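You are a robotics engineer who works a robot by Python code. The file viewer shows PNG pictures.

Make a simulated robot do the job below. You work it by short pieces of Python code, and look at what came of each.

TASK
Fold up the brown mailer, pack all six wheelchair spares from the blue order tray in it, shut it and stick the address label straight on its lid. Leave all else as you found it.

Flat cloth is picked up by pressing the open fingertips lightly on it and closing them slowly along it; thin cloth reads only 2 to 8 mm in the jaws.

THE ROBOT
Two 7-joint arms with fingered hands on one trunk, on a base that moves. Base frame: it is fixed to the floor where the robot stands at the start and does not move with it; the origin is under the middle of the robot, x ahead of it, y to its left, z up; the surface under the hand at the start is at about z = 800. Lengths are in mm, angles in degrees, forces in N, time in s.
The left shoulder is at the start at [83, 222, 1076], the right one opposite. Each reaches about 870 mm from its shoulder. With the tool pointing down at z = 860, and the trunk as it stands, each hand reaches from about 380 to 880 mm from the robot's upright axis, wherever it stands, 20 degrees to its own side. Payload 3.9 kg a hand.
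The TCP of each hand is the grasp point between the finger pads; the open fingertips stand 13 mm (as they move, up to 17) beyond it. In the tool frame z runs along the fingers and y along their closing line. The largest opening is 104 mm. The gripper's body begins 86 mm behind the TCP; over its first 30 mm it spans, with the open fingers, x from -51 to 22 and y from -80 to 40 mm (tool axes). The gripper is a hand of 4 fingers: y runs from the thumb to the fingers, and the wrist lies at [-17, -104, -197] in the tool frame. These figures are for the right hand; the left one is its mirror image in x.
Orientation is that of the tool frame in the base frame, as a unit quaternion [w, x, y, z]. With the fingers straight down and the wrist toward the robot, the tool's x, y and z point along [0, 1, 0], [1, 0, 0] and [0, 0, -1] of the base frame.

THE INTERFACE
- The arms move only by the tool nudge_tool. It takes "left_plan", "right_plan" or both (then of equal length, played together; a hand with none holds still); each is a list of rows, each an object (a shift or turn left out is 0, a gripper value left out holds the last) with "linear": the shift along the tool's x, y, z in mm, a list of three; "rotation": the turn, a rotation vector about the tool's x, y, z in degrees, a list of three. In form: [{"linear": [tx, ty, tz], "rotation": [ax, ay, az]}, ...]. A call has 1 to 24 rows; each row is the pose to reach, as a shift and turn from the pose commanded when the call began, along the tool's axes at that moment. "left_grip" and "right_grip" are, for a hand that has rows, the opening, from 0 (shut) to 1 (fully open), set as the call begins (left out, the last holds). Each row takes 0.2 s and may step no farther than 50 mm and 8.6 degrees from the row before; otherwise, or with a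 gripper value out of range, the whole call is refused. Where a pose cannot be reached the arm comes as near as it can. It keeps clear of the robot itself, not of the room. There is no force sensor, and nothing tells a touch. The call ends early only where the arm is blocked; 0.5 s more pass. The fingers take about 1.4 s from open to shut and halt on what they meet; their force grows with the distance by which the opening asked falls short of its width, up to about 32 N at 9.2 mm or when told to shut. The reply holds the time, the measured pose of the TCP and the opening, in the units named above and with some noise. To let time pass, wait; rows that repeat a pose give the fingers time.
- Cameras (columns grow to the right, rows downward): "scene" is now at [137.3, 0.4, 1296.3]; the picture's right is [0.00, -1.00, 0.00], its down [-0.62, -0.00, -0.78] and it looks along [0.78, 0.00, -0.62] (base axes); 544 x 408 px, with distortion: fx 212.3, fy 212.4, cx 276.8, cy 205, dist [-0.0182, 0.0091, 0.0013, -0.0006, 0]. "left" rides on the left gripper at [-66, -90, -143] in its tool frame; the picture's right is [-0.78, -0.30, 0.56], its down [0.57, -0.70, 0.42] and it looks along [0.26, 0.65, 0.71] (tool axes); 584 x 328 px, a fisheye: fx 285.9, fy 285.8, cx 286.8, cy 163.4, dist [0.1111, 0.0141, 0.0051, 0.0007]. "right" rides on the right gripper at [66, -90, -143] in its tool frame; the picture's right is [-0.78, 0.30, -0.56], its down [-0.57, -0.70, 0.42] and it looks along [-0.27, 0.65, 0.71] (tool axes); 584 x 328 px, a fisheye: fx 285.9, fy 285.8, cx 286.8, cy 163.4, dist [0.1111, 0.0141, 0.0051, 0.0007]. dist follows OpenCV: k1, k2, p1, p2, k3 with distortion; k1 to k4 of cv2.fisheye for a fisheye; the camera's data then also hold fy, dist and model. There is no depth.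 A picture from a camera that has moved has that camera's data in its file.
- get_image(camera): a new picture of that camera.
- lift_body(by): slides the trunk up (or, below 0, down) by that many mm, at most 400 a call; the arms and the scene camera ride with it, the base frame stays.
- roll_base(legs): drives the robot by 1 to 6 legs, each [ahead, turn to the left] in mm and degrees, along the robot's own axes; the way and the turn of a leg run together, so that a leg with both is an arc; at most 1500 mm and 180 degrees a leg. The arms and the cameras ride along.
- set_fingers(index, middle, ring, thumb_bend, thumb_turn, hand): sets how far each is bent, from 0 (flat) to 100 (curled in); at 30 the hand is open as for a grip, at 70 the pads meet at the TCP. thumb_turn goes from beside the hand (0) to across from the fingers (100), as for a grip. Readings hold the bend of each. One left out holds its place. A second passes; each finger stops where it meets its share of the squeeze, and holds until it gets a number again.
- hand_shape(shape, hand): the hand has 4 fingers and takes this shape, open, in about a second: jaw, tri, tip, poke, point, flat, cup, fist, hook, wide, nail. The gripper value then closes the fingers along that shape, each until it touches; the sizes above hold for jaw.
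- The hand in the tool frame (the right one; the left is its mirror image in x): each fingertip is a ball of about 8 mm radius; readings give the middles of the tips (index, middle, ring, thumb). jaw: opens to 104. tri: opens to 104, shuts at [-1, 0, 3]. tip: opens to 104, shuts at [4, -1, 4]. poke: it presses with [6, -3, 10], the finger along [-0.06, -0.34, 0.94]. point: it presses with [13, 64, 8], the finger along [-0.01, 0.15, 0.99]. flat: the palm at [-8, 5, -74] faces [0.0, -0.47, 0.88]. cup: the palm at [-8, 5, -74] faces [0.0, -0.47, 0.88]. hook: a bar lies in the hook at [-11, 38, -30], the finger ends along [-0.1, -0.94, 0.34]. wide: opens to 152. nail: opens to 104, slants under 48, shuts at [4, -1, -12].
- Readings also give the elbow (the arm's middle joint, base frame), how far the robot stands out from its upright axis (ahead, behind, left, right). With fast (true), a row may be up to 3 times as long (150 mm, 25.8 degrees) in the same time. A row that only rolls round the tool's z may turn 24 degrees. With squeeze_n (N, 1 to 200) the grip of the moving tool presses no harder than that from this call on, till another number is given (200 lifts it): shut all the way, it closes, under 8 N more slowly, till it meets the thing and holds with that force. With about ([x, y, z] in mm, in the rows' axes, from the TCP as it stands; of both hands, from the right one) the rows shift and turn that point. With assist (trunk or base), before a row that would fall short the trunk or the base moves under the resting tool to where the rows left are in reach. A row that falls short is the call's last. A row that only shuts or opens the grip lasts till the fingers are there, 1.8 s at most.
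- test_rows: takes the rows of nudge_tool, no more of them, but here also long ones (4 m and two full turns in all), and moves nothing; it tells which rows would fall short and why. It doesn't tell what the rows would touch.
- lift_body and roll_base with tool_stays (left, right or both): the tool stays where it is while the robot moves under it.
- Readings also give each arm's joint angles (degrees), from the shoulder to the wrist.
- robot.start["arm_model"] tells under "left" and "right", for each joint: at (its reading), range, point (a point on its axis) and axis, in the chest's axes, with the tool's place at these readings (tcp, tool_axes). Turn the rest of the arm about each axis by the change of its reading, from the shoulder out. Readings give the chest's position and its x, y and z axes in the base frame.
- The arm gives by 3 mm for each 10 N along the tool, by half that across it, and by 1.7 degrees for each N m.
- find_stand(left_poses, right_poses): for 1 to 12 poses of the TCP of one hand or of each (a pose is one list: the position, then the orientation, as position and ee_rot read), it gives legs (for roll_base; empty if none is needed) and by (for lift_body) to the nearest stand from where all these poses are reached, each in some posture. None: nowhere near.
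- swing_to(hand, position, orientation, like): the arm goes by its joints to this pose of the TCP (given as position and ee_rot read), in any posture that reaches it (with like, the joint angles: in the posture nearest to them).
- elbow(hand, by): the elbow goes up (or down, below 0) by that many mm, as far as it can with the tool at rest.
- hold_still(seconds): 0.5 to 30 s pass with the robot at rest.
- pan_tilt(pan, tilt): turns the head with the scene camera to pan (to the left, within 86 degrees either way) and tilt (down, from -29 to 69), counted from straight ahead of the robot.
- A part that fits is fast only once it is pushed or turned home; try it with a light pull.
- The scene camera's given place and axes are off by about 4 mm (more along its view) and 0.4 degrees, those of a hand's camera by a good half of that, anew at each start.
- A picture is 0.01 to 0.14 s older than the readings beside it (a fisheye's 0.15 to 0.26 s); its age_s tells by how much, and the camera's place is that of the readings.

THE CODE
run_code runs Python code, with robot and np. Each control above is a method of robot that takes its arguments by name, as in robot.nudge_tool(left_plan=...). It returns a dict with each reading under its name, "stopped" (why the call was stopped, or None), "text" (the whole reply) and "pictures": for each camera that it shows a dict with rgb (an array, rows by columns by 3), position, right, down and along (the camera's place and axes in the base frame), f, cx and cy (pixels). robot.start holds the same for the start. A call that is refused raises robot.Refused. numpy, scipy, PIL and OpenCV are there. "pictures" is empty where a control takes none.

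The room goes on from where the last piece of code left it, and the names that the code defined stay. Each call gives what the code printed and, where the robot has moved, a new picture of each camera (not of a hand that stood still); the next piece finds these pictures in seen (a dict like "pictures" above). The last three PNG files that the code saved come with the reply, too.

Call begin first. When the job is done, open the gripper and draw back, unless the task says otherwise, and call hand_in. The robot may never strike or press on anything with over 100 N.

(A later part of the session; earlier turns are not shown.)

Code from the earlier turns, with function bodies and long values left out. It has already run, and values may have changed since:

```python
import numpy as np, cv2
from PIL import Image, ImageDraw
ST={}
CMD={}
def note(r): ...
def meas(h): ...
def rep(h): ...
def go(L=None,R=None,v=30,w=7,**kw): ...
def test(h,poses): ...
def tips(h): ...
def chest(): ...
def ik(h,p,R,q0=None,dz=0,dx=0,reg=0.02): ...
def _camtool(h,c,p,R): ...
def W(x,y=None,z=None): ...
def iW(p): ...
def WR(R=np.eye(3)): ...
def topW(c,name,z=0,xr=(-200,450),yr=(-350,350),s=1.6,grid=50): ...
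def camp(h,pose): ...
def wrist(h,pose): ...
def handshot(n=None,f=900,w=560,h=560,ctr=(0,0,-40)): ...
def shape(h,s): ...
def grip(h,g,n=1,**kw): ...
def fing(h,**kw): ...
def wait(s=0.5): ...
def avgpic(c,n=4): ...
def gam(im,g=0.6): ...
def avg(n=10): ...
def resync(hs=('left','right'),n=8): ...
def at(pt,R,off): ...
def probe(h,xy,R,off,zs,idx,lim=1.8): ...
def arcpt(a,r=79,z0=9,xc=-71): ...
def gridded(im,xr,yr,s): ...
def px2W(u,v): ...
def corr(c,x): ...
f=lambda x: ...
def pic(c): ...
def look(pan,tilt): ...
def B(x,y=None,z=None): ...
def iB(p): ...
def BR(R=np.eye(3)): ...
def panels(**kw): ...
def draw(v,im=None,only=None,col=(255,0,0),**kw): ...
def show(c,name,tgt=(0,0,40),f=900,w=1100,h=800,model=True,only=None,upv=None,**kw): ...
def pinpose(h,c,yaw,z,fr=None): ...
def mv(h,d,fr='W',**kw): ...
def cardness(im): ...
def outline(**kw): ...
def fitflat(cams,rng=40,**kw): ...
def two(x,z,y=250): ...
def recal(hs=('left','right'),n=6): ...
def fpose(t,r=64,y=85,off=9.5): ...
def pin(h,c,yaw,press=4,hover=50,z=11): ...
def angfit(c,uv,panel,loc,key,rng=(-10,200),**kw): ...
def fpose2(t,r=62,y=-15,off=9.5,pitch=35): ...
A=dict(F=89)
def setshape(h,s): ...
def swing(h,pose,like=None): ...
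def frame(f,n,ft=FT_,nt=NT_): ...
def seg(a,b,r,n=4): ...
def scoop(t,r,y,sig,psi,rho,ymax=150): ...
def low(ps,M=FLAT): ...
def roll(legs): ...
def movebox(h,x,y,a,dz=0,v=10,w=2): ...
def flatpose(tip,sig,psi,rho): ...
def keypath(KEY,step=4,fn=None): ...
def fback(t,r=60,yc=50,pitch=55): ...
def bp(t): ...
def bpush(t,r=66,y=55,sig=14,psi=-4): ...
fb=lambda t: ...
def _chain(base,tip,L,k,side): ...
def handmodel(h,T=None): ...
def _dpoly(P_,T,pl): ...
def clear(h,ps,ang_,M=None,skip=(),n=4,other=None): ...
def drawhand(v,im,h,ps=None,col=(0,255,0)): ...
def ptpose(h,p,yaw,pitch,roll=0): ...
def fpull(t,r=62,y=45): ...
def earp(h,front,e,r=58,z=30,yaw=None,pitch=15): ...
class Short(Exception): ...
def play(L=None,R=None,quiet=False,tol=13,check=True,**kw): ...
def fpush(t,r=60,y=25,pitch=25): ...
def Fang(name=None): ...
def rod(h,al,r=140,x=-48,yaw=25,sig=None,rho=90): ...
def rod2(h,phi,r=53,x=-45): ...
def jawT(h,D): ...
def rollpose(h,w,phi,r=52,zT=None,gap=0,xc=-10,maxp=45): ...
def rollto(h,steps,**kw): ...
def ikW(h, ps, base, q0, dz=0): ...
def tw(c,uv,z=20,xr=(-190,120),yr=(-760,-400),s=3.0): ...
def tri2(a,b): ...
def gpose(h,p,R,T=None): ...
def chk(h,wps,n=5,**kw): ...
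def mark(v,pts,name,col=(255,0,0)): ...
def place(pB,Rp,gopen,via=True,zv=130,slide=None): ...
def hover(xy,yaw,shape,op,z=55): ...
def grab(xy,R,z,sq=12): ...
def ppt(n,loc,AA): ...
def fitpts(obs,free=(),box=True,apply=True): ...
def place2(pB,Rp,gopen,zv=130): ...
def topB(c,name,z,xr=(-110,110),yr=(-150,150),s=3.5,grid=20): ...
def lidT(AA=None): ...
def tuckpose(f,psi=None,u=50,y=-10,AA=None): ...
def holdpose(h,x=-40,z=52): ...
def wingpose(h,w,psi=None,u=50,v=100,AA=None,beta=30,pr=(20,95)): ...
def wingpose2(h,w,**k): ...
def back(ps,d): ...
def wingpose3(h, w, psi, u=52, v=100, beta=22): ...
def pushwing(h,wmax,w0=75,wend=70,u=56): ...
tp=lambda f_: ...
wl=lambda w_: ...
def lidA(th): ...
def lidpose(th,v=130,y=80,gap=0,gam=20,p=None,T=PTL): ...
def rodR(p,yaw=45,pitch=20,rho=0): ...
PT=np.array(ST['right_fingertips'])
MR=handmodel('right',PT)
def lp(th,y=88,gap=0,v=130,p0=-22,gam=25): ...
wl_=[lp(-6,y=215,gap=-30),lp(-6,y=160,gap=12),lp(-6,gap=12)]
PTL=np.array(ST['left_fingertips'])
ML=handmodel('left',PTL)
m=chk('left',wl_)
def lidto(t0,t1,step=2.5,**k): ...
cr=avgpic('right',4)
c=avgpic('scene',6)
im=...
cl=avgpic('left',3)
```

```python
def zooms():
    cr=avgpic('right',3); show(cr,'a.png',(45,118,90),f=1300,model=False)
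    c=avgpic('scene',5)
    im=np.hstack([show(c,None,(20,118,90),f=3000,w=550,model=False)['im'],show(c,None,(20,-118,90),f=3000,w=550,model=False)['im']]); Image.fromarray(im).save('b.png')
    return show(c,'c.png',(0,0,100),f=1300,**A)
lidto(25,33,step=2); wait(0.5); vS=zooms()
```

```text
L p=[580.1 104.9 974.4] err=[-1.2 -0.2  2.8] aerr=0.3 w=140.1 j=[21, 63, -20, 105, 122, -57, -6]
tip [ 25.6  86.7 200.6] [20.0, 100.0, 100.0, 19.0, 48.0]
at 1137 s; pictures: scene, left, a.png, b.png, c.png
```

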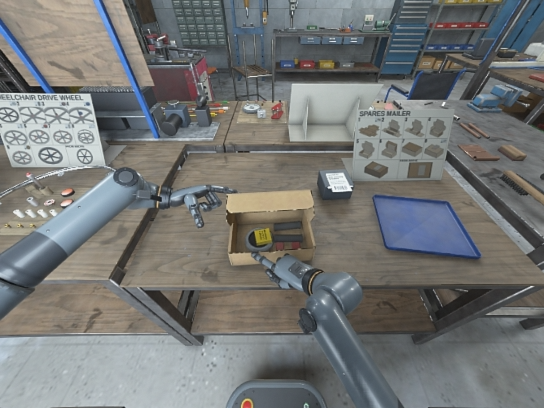

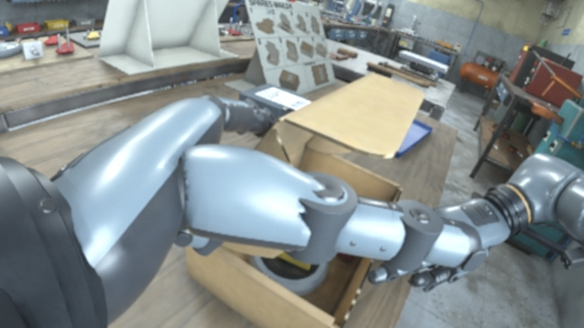

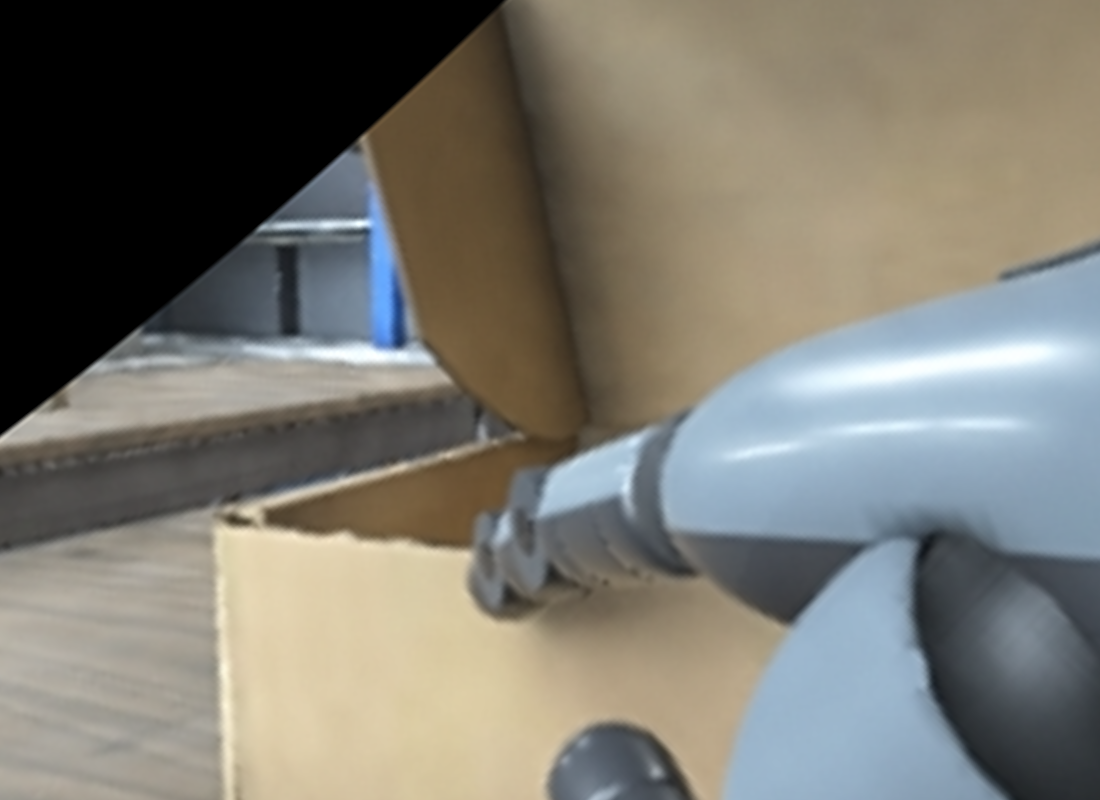

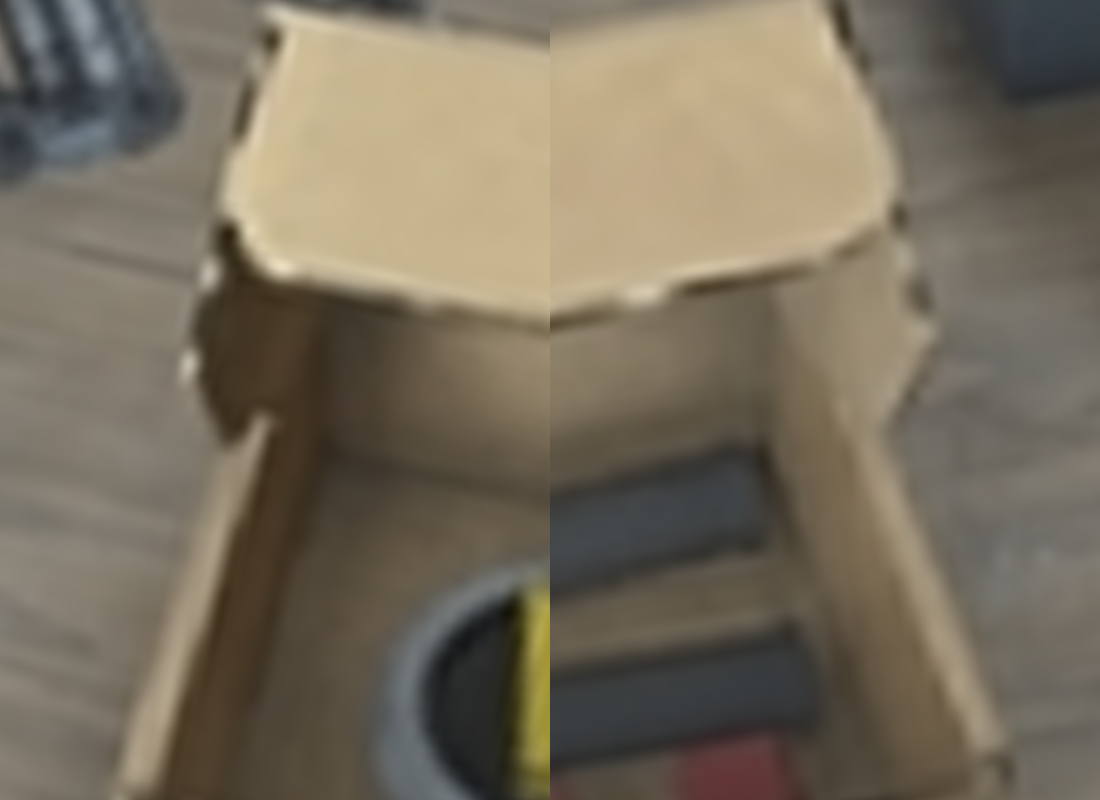

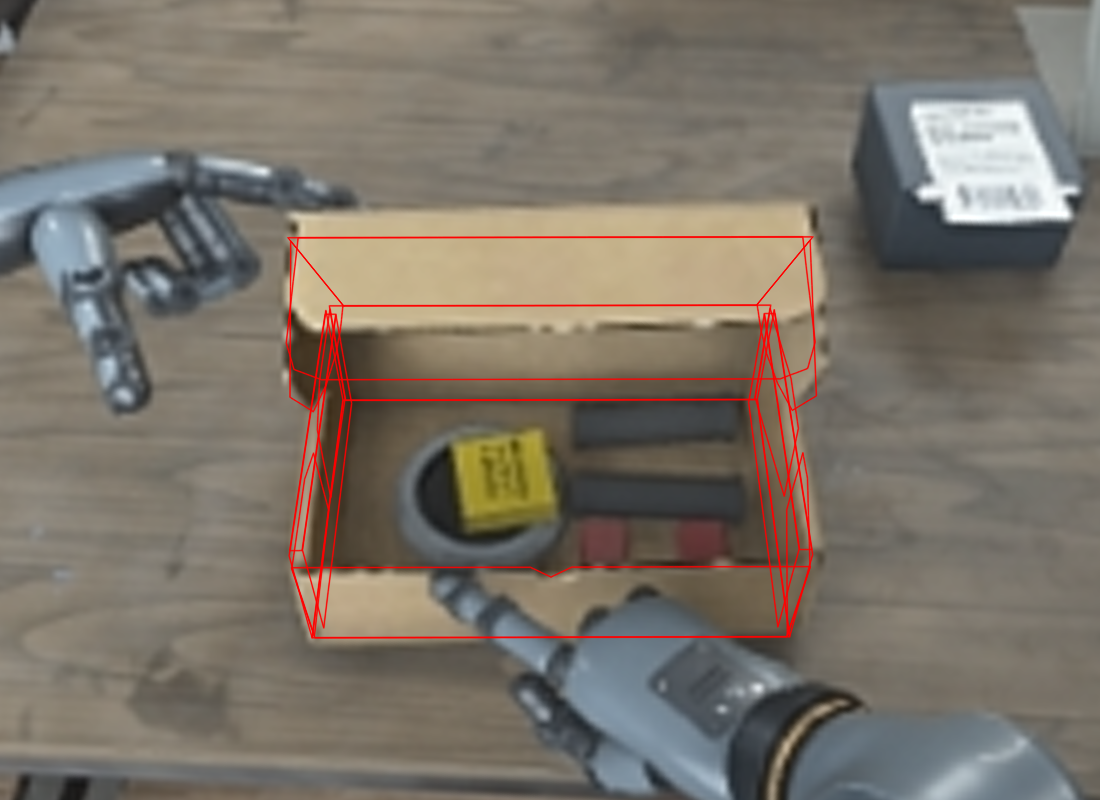

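```python
lidto(33,47,step=2); wait(0.5); vS=zooms()
```

```text
L p=[562.5 105.1 948.6] err=[-1.   0.4  2.7] aerr=0.6 w=142.9 j=[15, 63, -18, 109, 119, -53, -19]
tip [  3.5  85.2 185.5] [16.0, 100.0, 100.0, 19.0, 48.0]
at 1140 s; pictures: scene, left, a.png, b.png, c.png
```

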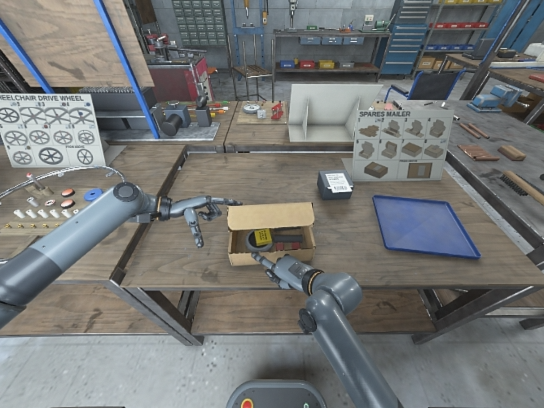

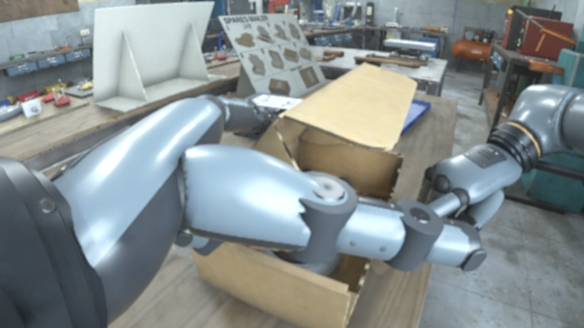

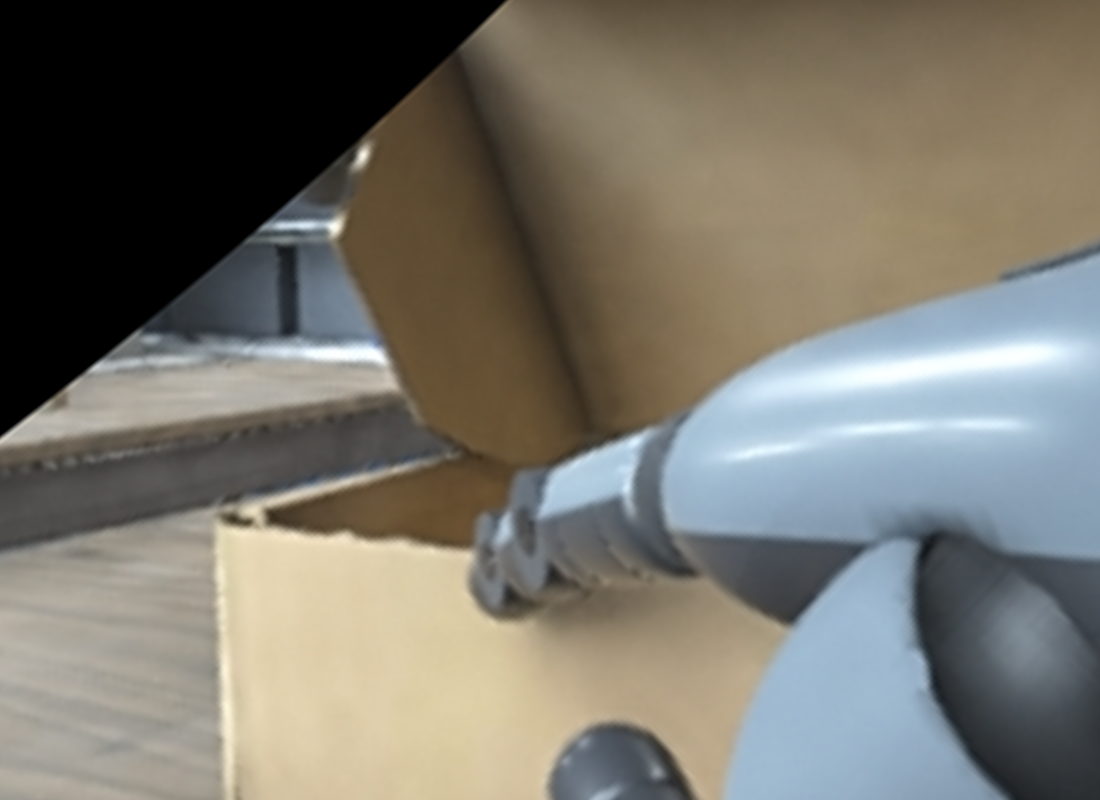

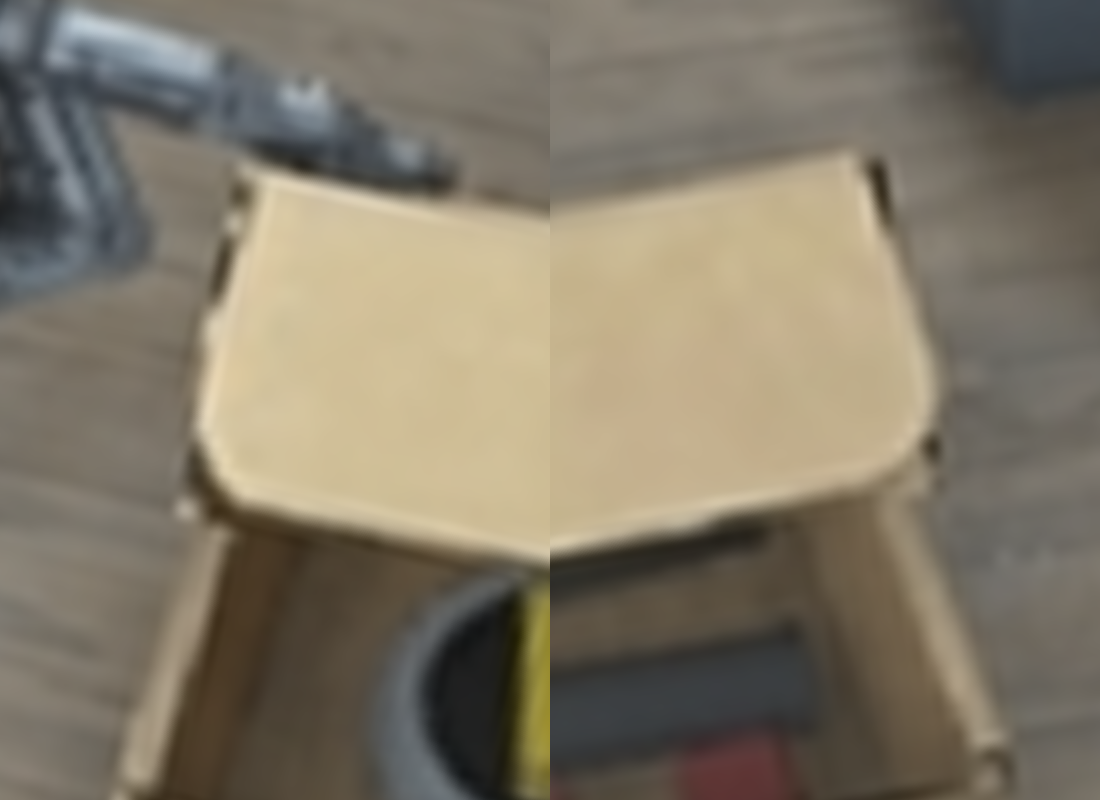

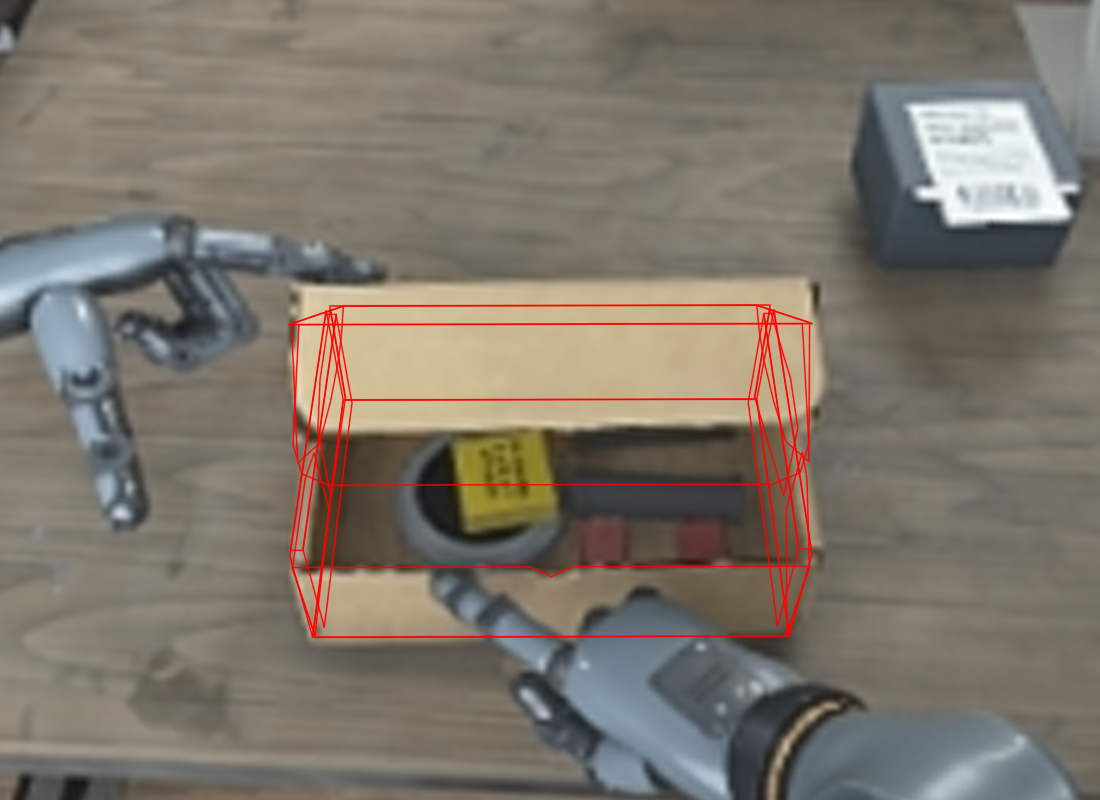

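```python
cl=avgpic('left',4); vl=show(cl,'a.png',(-10,-60,110),f=1000,**A)
fitpts([(vS,(313,645),None,(-80,126,1)),(vS,(796,637),None,(-80,-126,1)),(vS,(291,574),None,(-84,126,79)),(vS,(821,562),None,(-84,-126,79)),(vS,(293,284),'LID',(158,117)),(vS,(816,281),'LID',(158,-117)),(vS,(340,434),'TK',(73,96)),(vS,(785,425),'TK',(73,-96))],free=('LID','TK'))
vl=show(cl,'b.png',(-10,-60,110),f=1000,**A)
print('theta',A['LID']+A['B']-90, iB(tips('right'))[0], iB(tips('left'))[0])
```

```text
fit [-86.6 -18.    2.3  42.   66.1] res [3.3 1.2 2.6 1.5 0.8 2.1 4.  1.4]
theta 38.995998375100925 [-93.3  54.4  78.8] [  9.1  87.1 185.6]
at 1140 s; pictures: a.png, b.png
```

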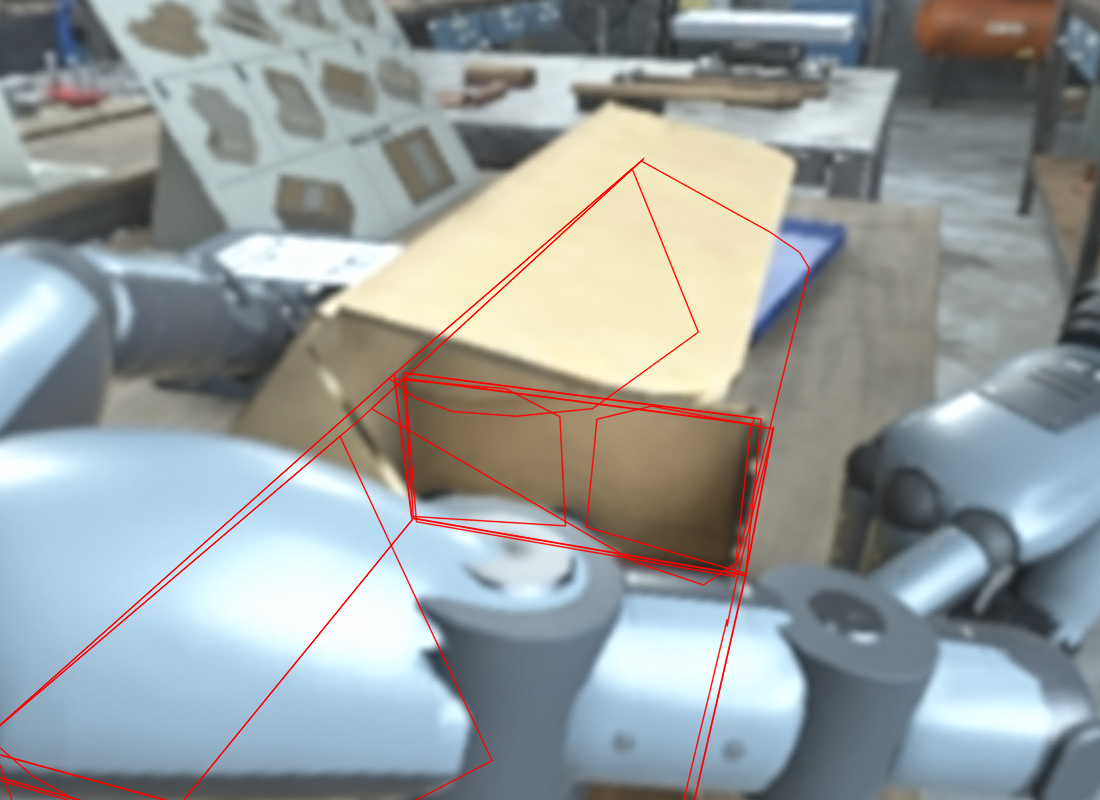

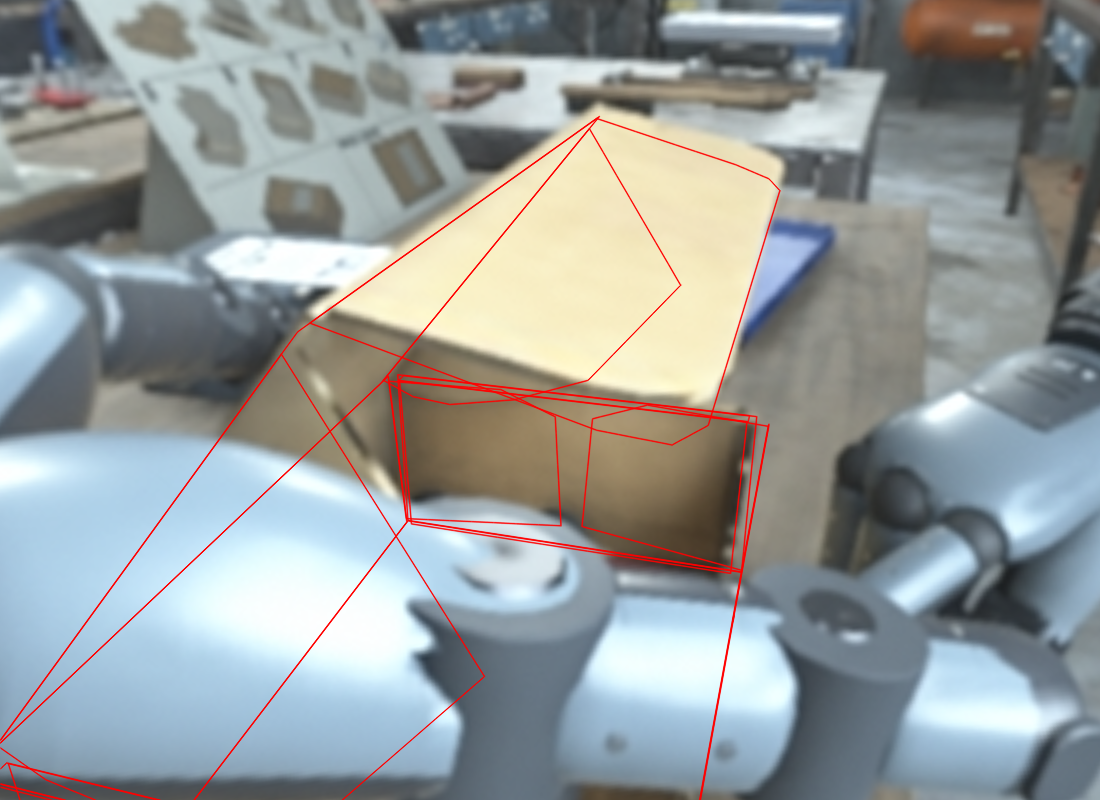

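```python
print(ST['right_fingertips'],ST['right_bend'],rep('right'))
print(np.linalg.norm(lp(45)[0]-CMD['left'][0]))
go(R=(CMD['right'][0]+[0,0,-10],CMD['right'][1]),v=3); print(iB(tips('right'))[0])
lidto(46,57,step=2); A.update(lidA(52)); wait(0.5); vS=zooms()
print(clear('right',meas('right'),A,n=3))
```

```text
[[16.6, 96.0, -25.3], [-11.3, -6.8, -56.2], [-29.6, -10.4, -61.2], [16.6, 34.5, -32.1]] [0.0, 100.0, 100.0, 100.0, 89.0] R p=[497.5 -70.5 823.8] err=[-0.5  2.5  6.7] aerr=2.0 w=47.4 j=[-20, 12, -37, 129, 12, -52, -15]
6.746082609479822
R p=[498.  -69.9 814.2] err=[0.  3.1 7.1] aerr=2.5 w=51.0 j=[-20, 13, -37, 128, 12, -49, -16]
[-92.   55.3  74.5]
L p=[547.8 100.2 927.4] err=[-1.  -0.4  1.8] aerr=0.6 w=142.7 j=[9, 64, -17, 115, 115, -48, -26]
tip [-12.8  84.  168.4] [16.0, 100.0, 100.0, 19.0, 48.0]
[(-5, 'F', 'idxT'), (34, 'TK', 'idxP'), (39, 'table', 'midM')]
at 1143 s; pictures: scene, right, left, a.png, b.png, c.png
```

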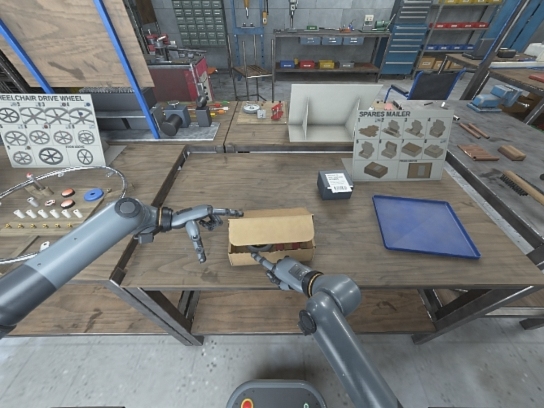

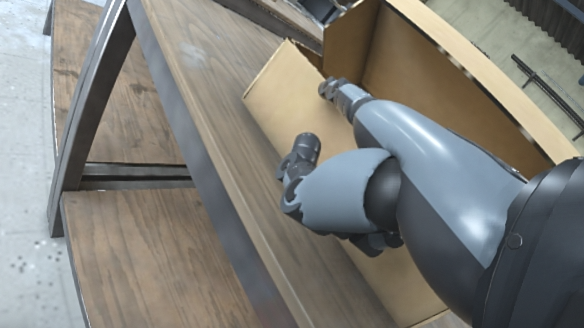

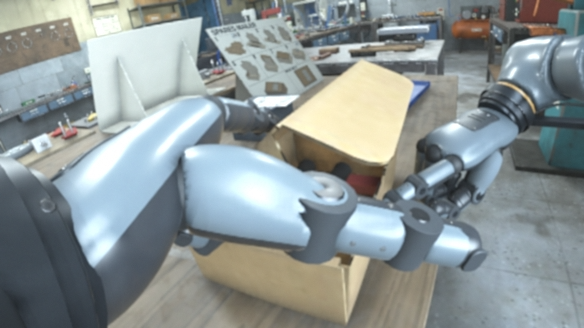

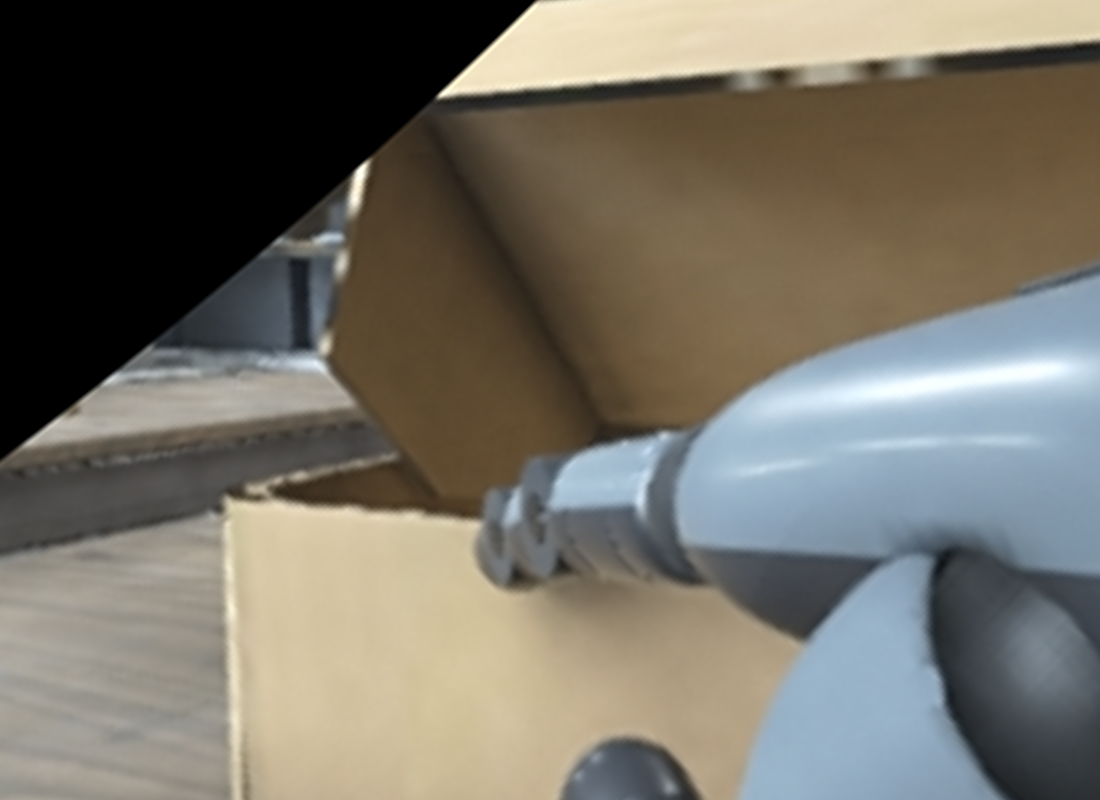

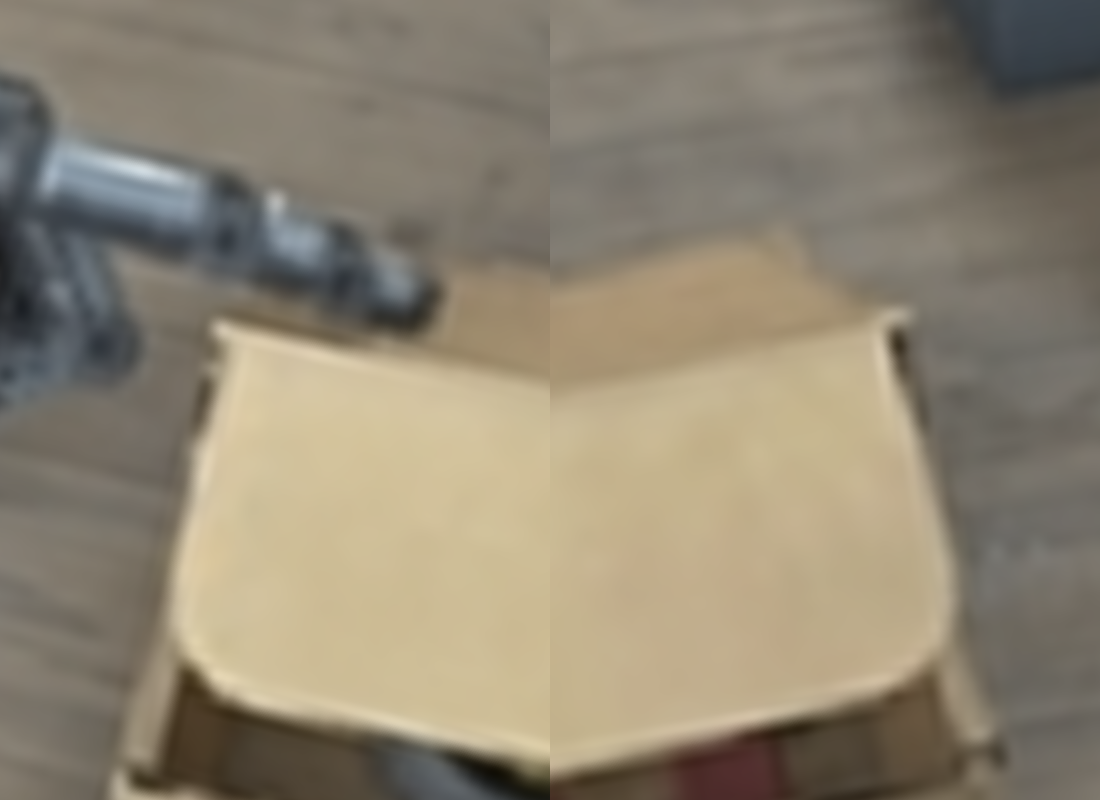

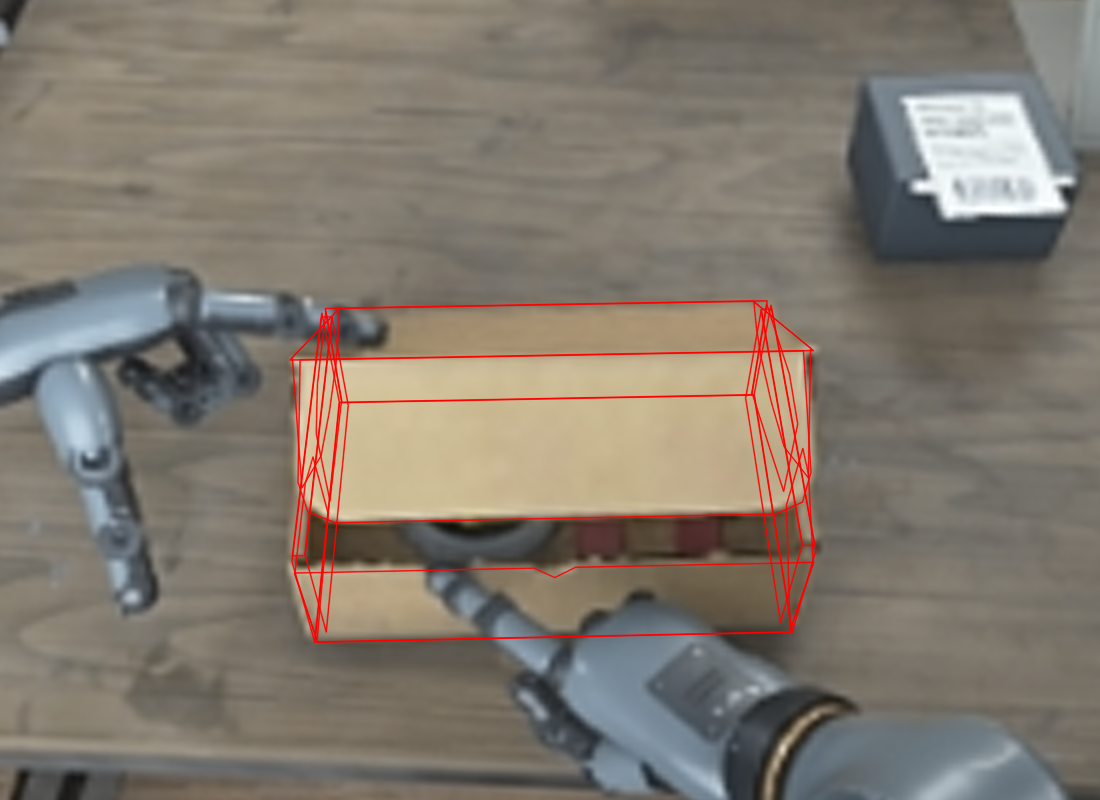

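```python
p,R=CMD['right']
go(R=(p+BR()@[-12,0,8],R),v=3,quiet=True)
go(R=(p+BR()@[-30,-15,15],R),v=8)
r=note(robot.lift_body(by=70,tool_stays='both')); print(r['stopped'],rep('left'),rep('right'),ST['chest position'])
print('tip',iB(tips('left'))[0],ST['left_bend'])
wait(0.5)
c=avgpic('scene',3); vS=show(c,'a.png',(0,0,100),f=1400,**A)
cl=avgpic('left',3); vl=show(cl,'b.png',(-60,40,120),f=800,**A)
cr=avgpic('right',3); vr=show(cr,'c.png',(-70,50,110),f=600,**A)
```

```text
R p=[472.5 -92.3 823.2] err=[-0.3  2.9  1.1] aerr=0.2 w=46.7 j=[-25, 16, -38, 134, 11, -52, -15]
None L p=[547.8  99.5 924.5] err=[-1.  -1.1 -1.1] aerr=0.5 w=142.2 j=[8, 57, -22, 107, 114, -48, -35] R p=[473.1 -92.9 823.6] err=[0.3 2.3 1.5] aerr=0.3 w=46.7 j=[-26, 16, -37, 123, 14, -41, -20] [98.1, -141.2, 1269.9]
tip [-14.1  84.2 165.4] [17.0, 100.0, 100.0, 19.0, 48.0]
at 1148 s; pictures: scene, right, a.png, b.png, c.png
```

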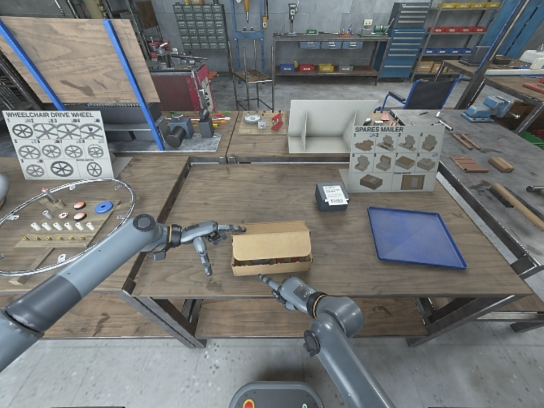

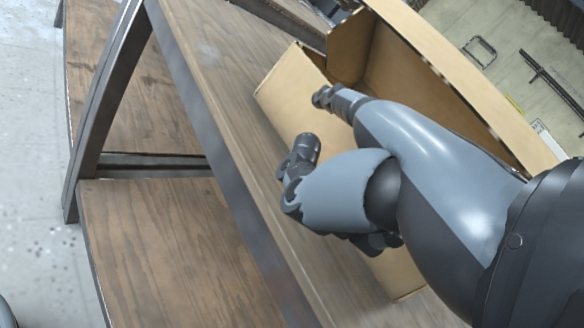

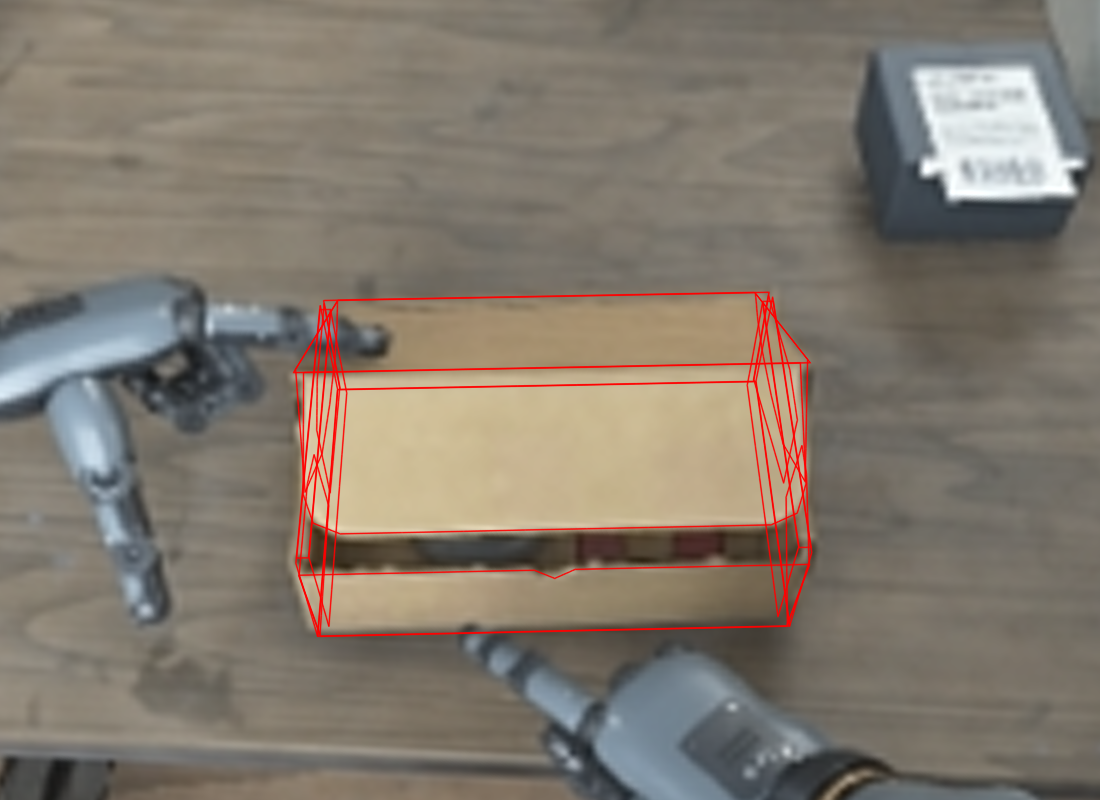

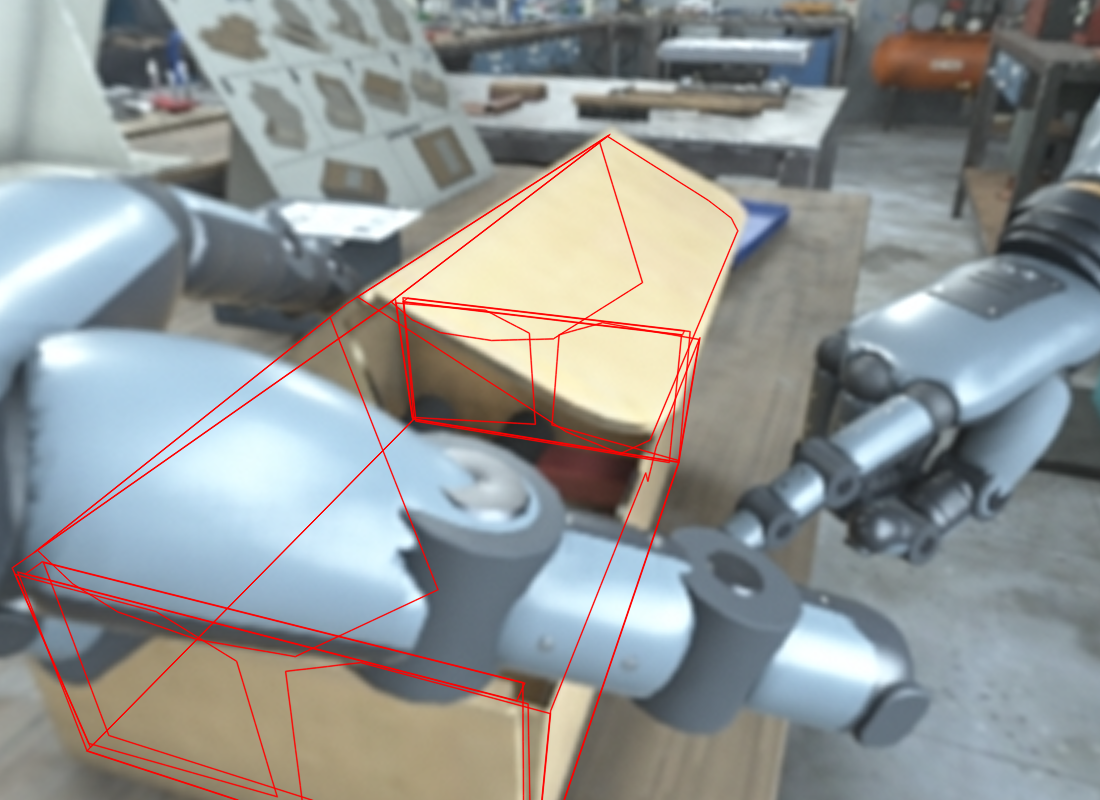

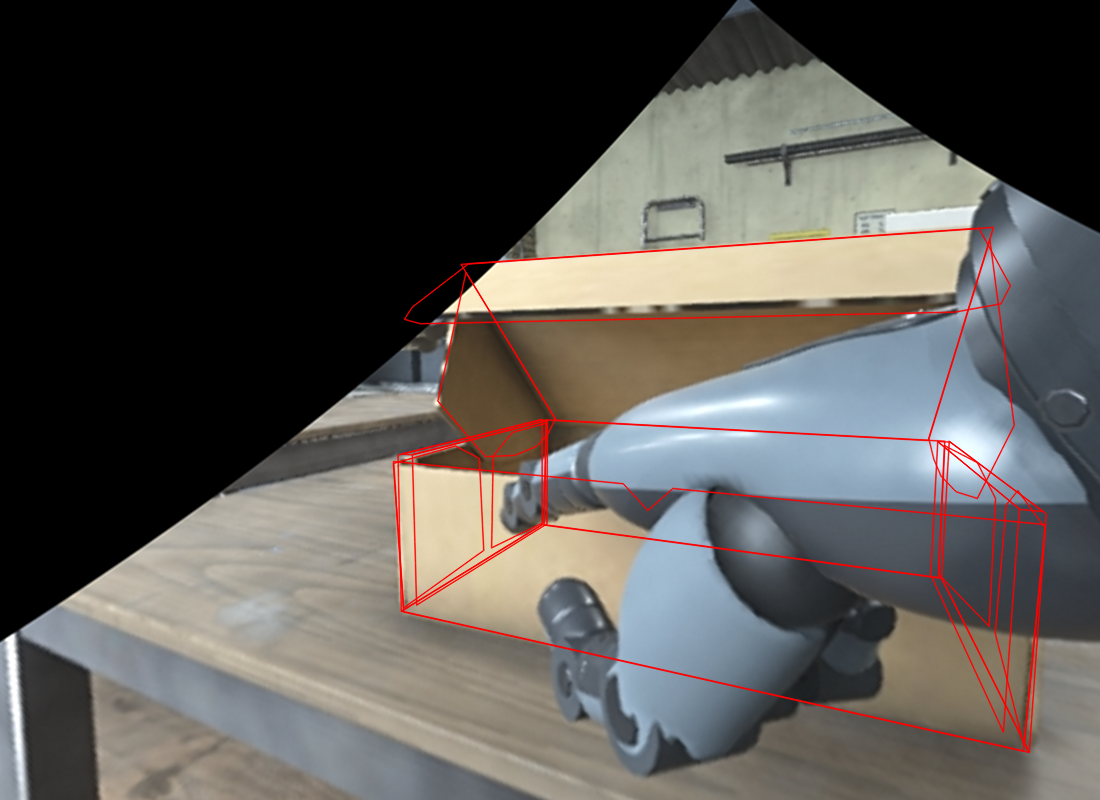

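```python
A['TK']=64
def tk(th,f,u=52,y=0,gap=0,yaw=45,pitch=25):
    T=panels(**dict(lidA(th),TK=f))['TK'][0]; P=T[0]+u*T[1][:,0]-(10+gap)*T[1][:,2]+[0,y,2]
    return rodR(P,yaw,pitch)
q=None
for th,f_ in [(52,64),(52,80),(54,100),(60,100),(66,100),(69,100)]:
    ps=tk(th,f_); q,e=ik('right',*ps,q0=q); print(th,f_,iB(ps[0]+ps[1]@PT[0]),q.round(),round(e,1),clear('right',ps,dict(lidA(th),TK=f_),M=MR,skip=[('TK','idxT')],n=3,other=lp(th+5)))
wr=[rodR((-135,15,110),45,22),rodR((-128,5,165),45,25),tk(52,64,gap=14)]
print(chk('right',wr),test('right',wr)[:200])
go(R=wr,v=15); recal(('right',),n=4); wait(0.5)
cl=avgpic('left',3); vl=show(cl,'b.png',(-60,40,120),f=800,**A)
cr=avgpic('right',3); vr=show(cr,'c.png',(-70,50,130),f=600,**A)
```

```text
52 64 [-89.5   0.  166.4] [-14.  22. -28. 136.  26. -65. -15.] 0.0 [(2, 'TK', 'ringP'), (43, 'LID', 'idxT'), (64, 'WR', 'ringP')]
52 80 [-83.7  -0.  152.8] [-13.  21. -28. 133.  27. -63. -16.] 0.0 [(8, 'TK', 'ringP'), (42, 'LID', 'idxT'), (55, 'F', 'ringP')]
54 100 [-73.5   0.  133.4] [-12.  21. -28. 129.  27. -61. -18.] 0.0 [(14, 'TK', 'idxM'), (34, 'F', 'ringP'), (35, 'LID', 'idxM')]
60 100 [-77.9   0.  116.4] [-14.  21. -28. 127.  27. -58. -19.] 0.0 [(13, 'TK', 'idxM'), (19, 'F', 'ringP'), (33, 'LID', 'idxM')]
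66 100 [-80.5  -0.   99.1] [-14.  21. -29. 125.  27. -56. -20.] 0.0 [(7, 'F', 'ringP'), (11, 'TK', 'idxM'), (29, 'EFR', 'ringM')]
69 100 [-81.1   0.   90.4] [-15.  21. -29. 124.  27. -54. -21.] 0.0 [(5, 'F', 'ringP'), (10, 'TK', 'idxM'), (28, 'EFR', 'ringM')]
(15, 'TK', 'idxT') every row is in reach
right fingertips at the last pose, as now bent (base frame): [[543.0, -47.0, 978.0], [512.0, -153.0, 988.0], [527.0, -166.0, 992.0], [511.0, -100.0, 973.0]]
R p=[ 513.2 -131.2  934.5] err=[1.  0.4 0.8] aerr=0.3 w=46.7 j=[-13, 23, -28, 138, 26, -66, -12]
recal right [0.1 0.2 1. ] [0.7 0.8 0.6] 0.53
at 1153 s; pictures: scene, right, b.png, c.png
```

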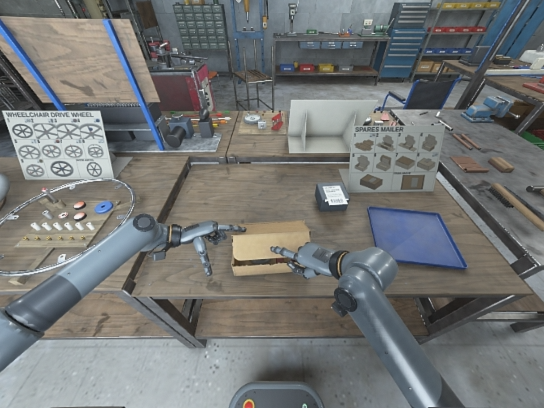

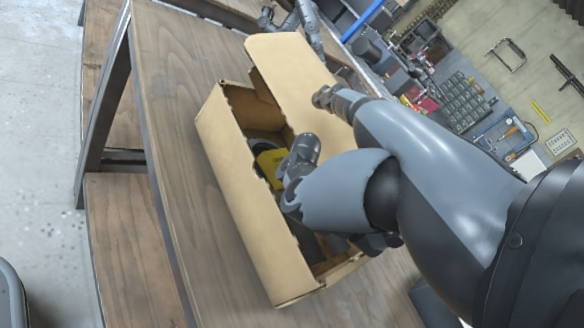

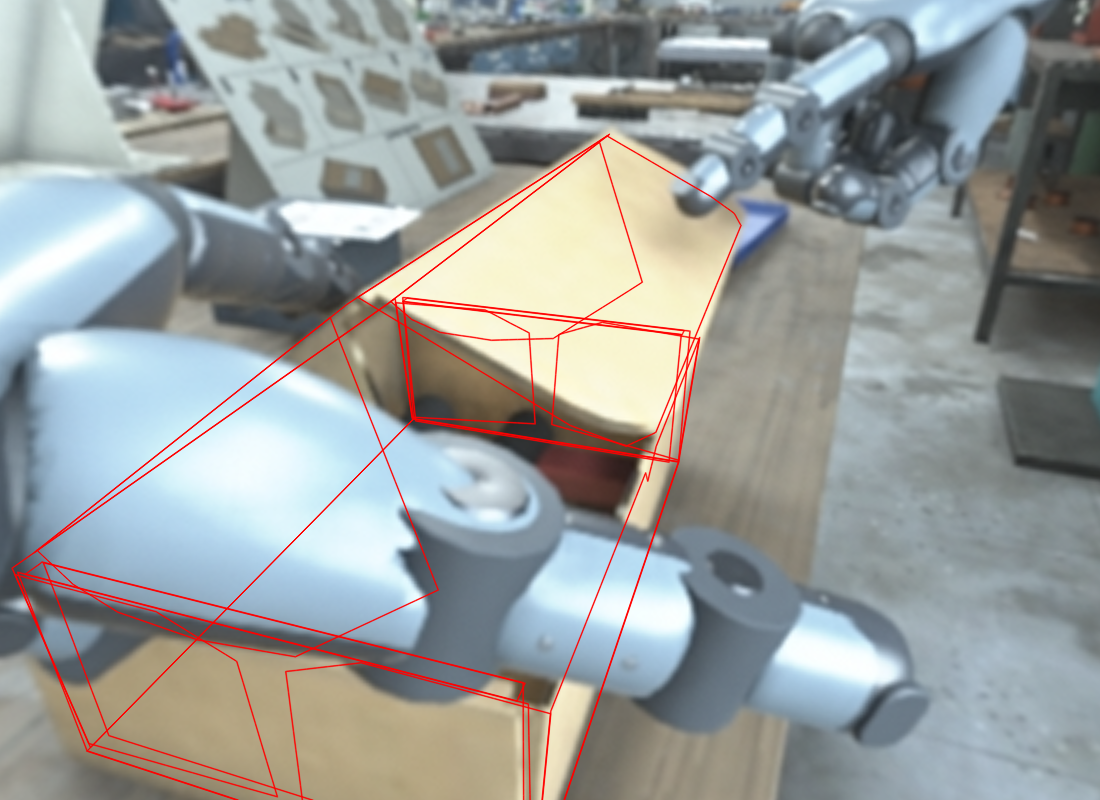

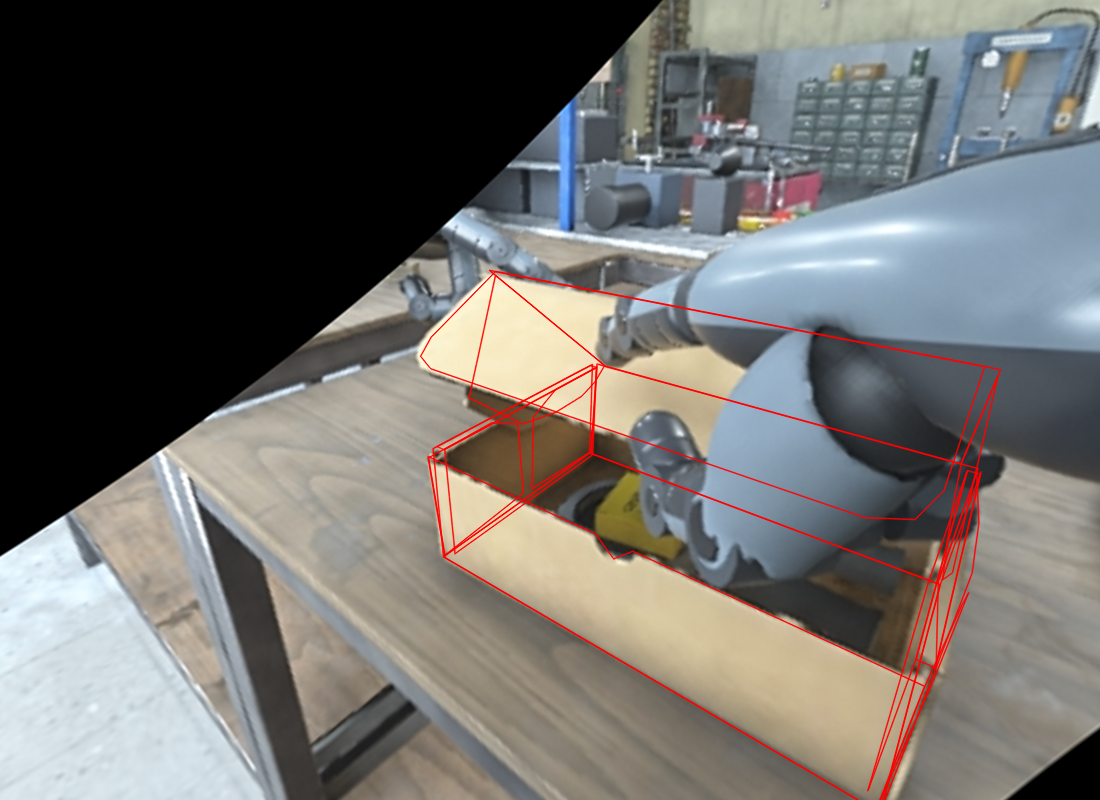

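```python
go(R=tk(52,64,yaw=40),v=4,quiet=True)
play(R=[tk(np.interp(f_,[64,100],[52,54]),f_,yaw=40) for f_ in np.arange(66,101,2.5)])
A.update(lidA(54)); A['TK']=98.5; wait(0.5)
print(iB(tips('right'))[0],iB(tips('left'))[0],ST['left_bend'],ST['right_bend'])
def three():
    global vS,vl,vr
    c=avgpic('scene',3); vS=show(c,'a.png',(0,0,80),f=1500,**A)
    cl=avgpic('left',3); vl=show(cl,'b.png',(-60,40,100),f=900,**A)
    cr=avgpic('right',3); vr=show(cr,'c.png',(-75,50,95),f=800,model=False)
three()
```

```text
R p=[ 524.7 -123.7  889.5] err=[-0.5 -0.4  0.3] aerr=0.1 w=50.4 j=[-14, 20, -31, 131, 19, -59, -11]
[-75.2  -0.3 133.2] [-18.5  86.2 160.5] [20.0, 100.0, 100.0, 19.0, 48.0] [0.0, 100.0, 100.0, 100.0, 89.0]
at 1159 s; pictures: scene, right, left, a.png, b.png, c.png
```

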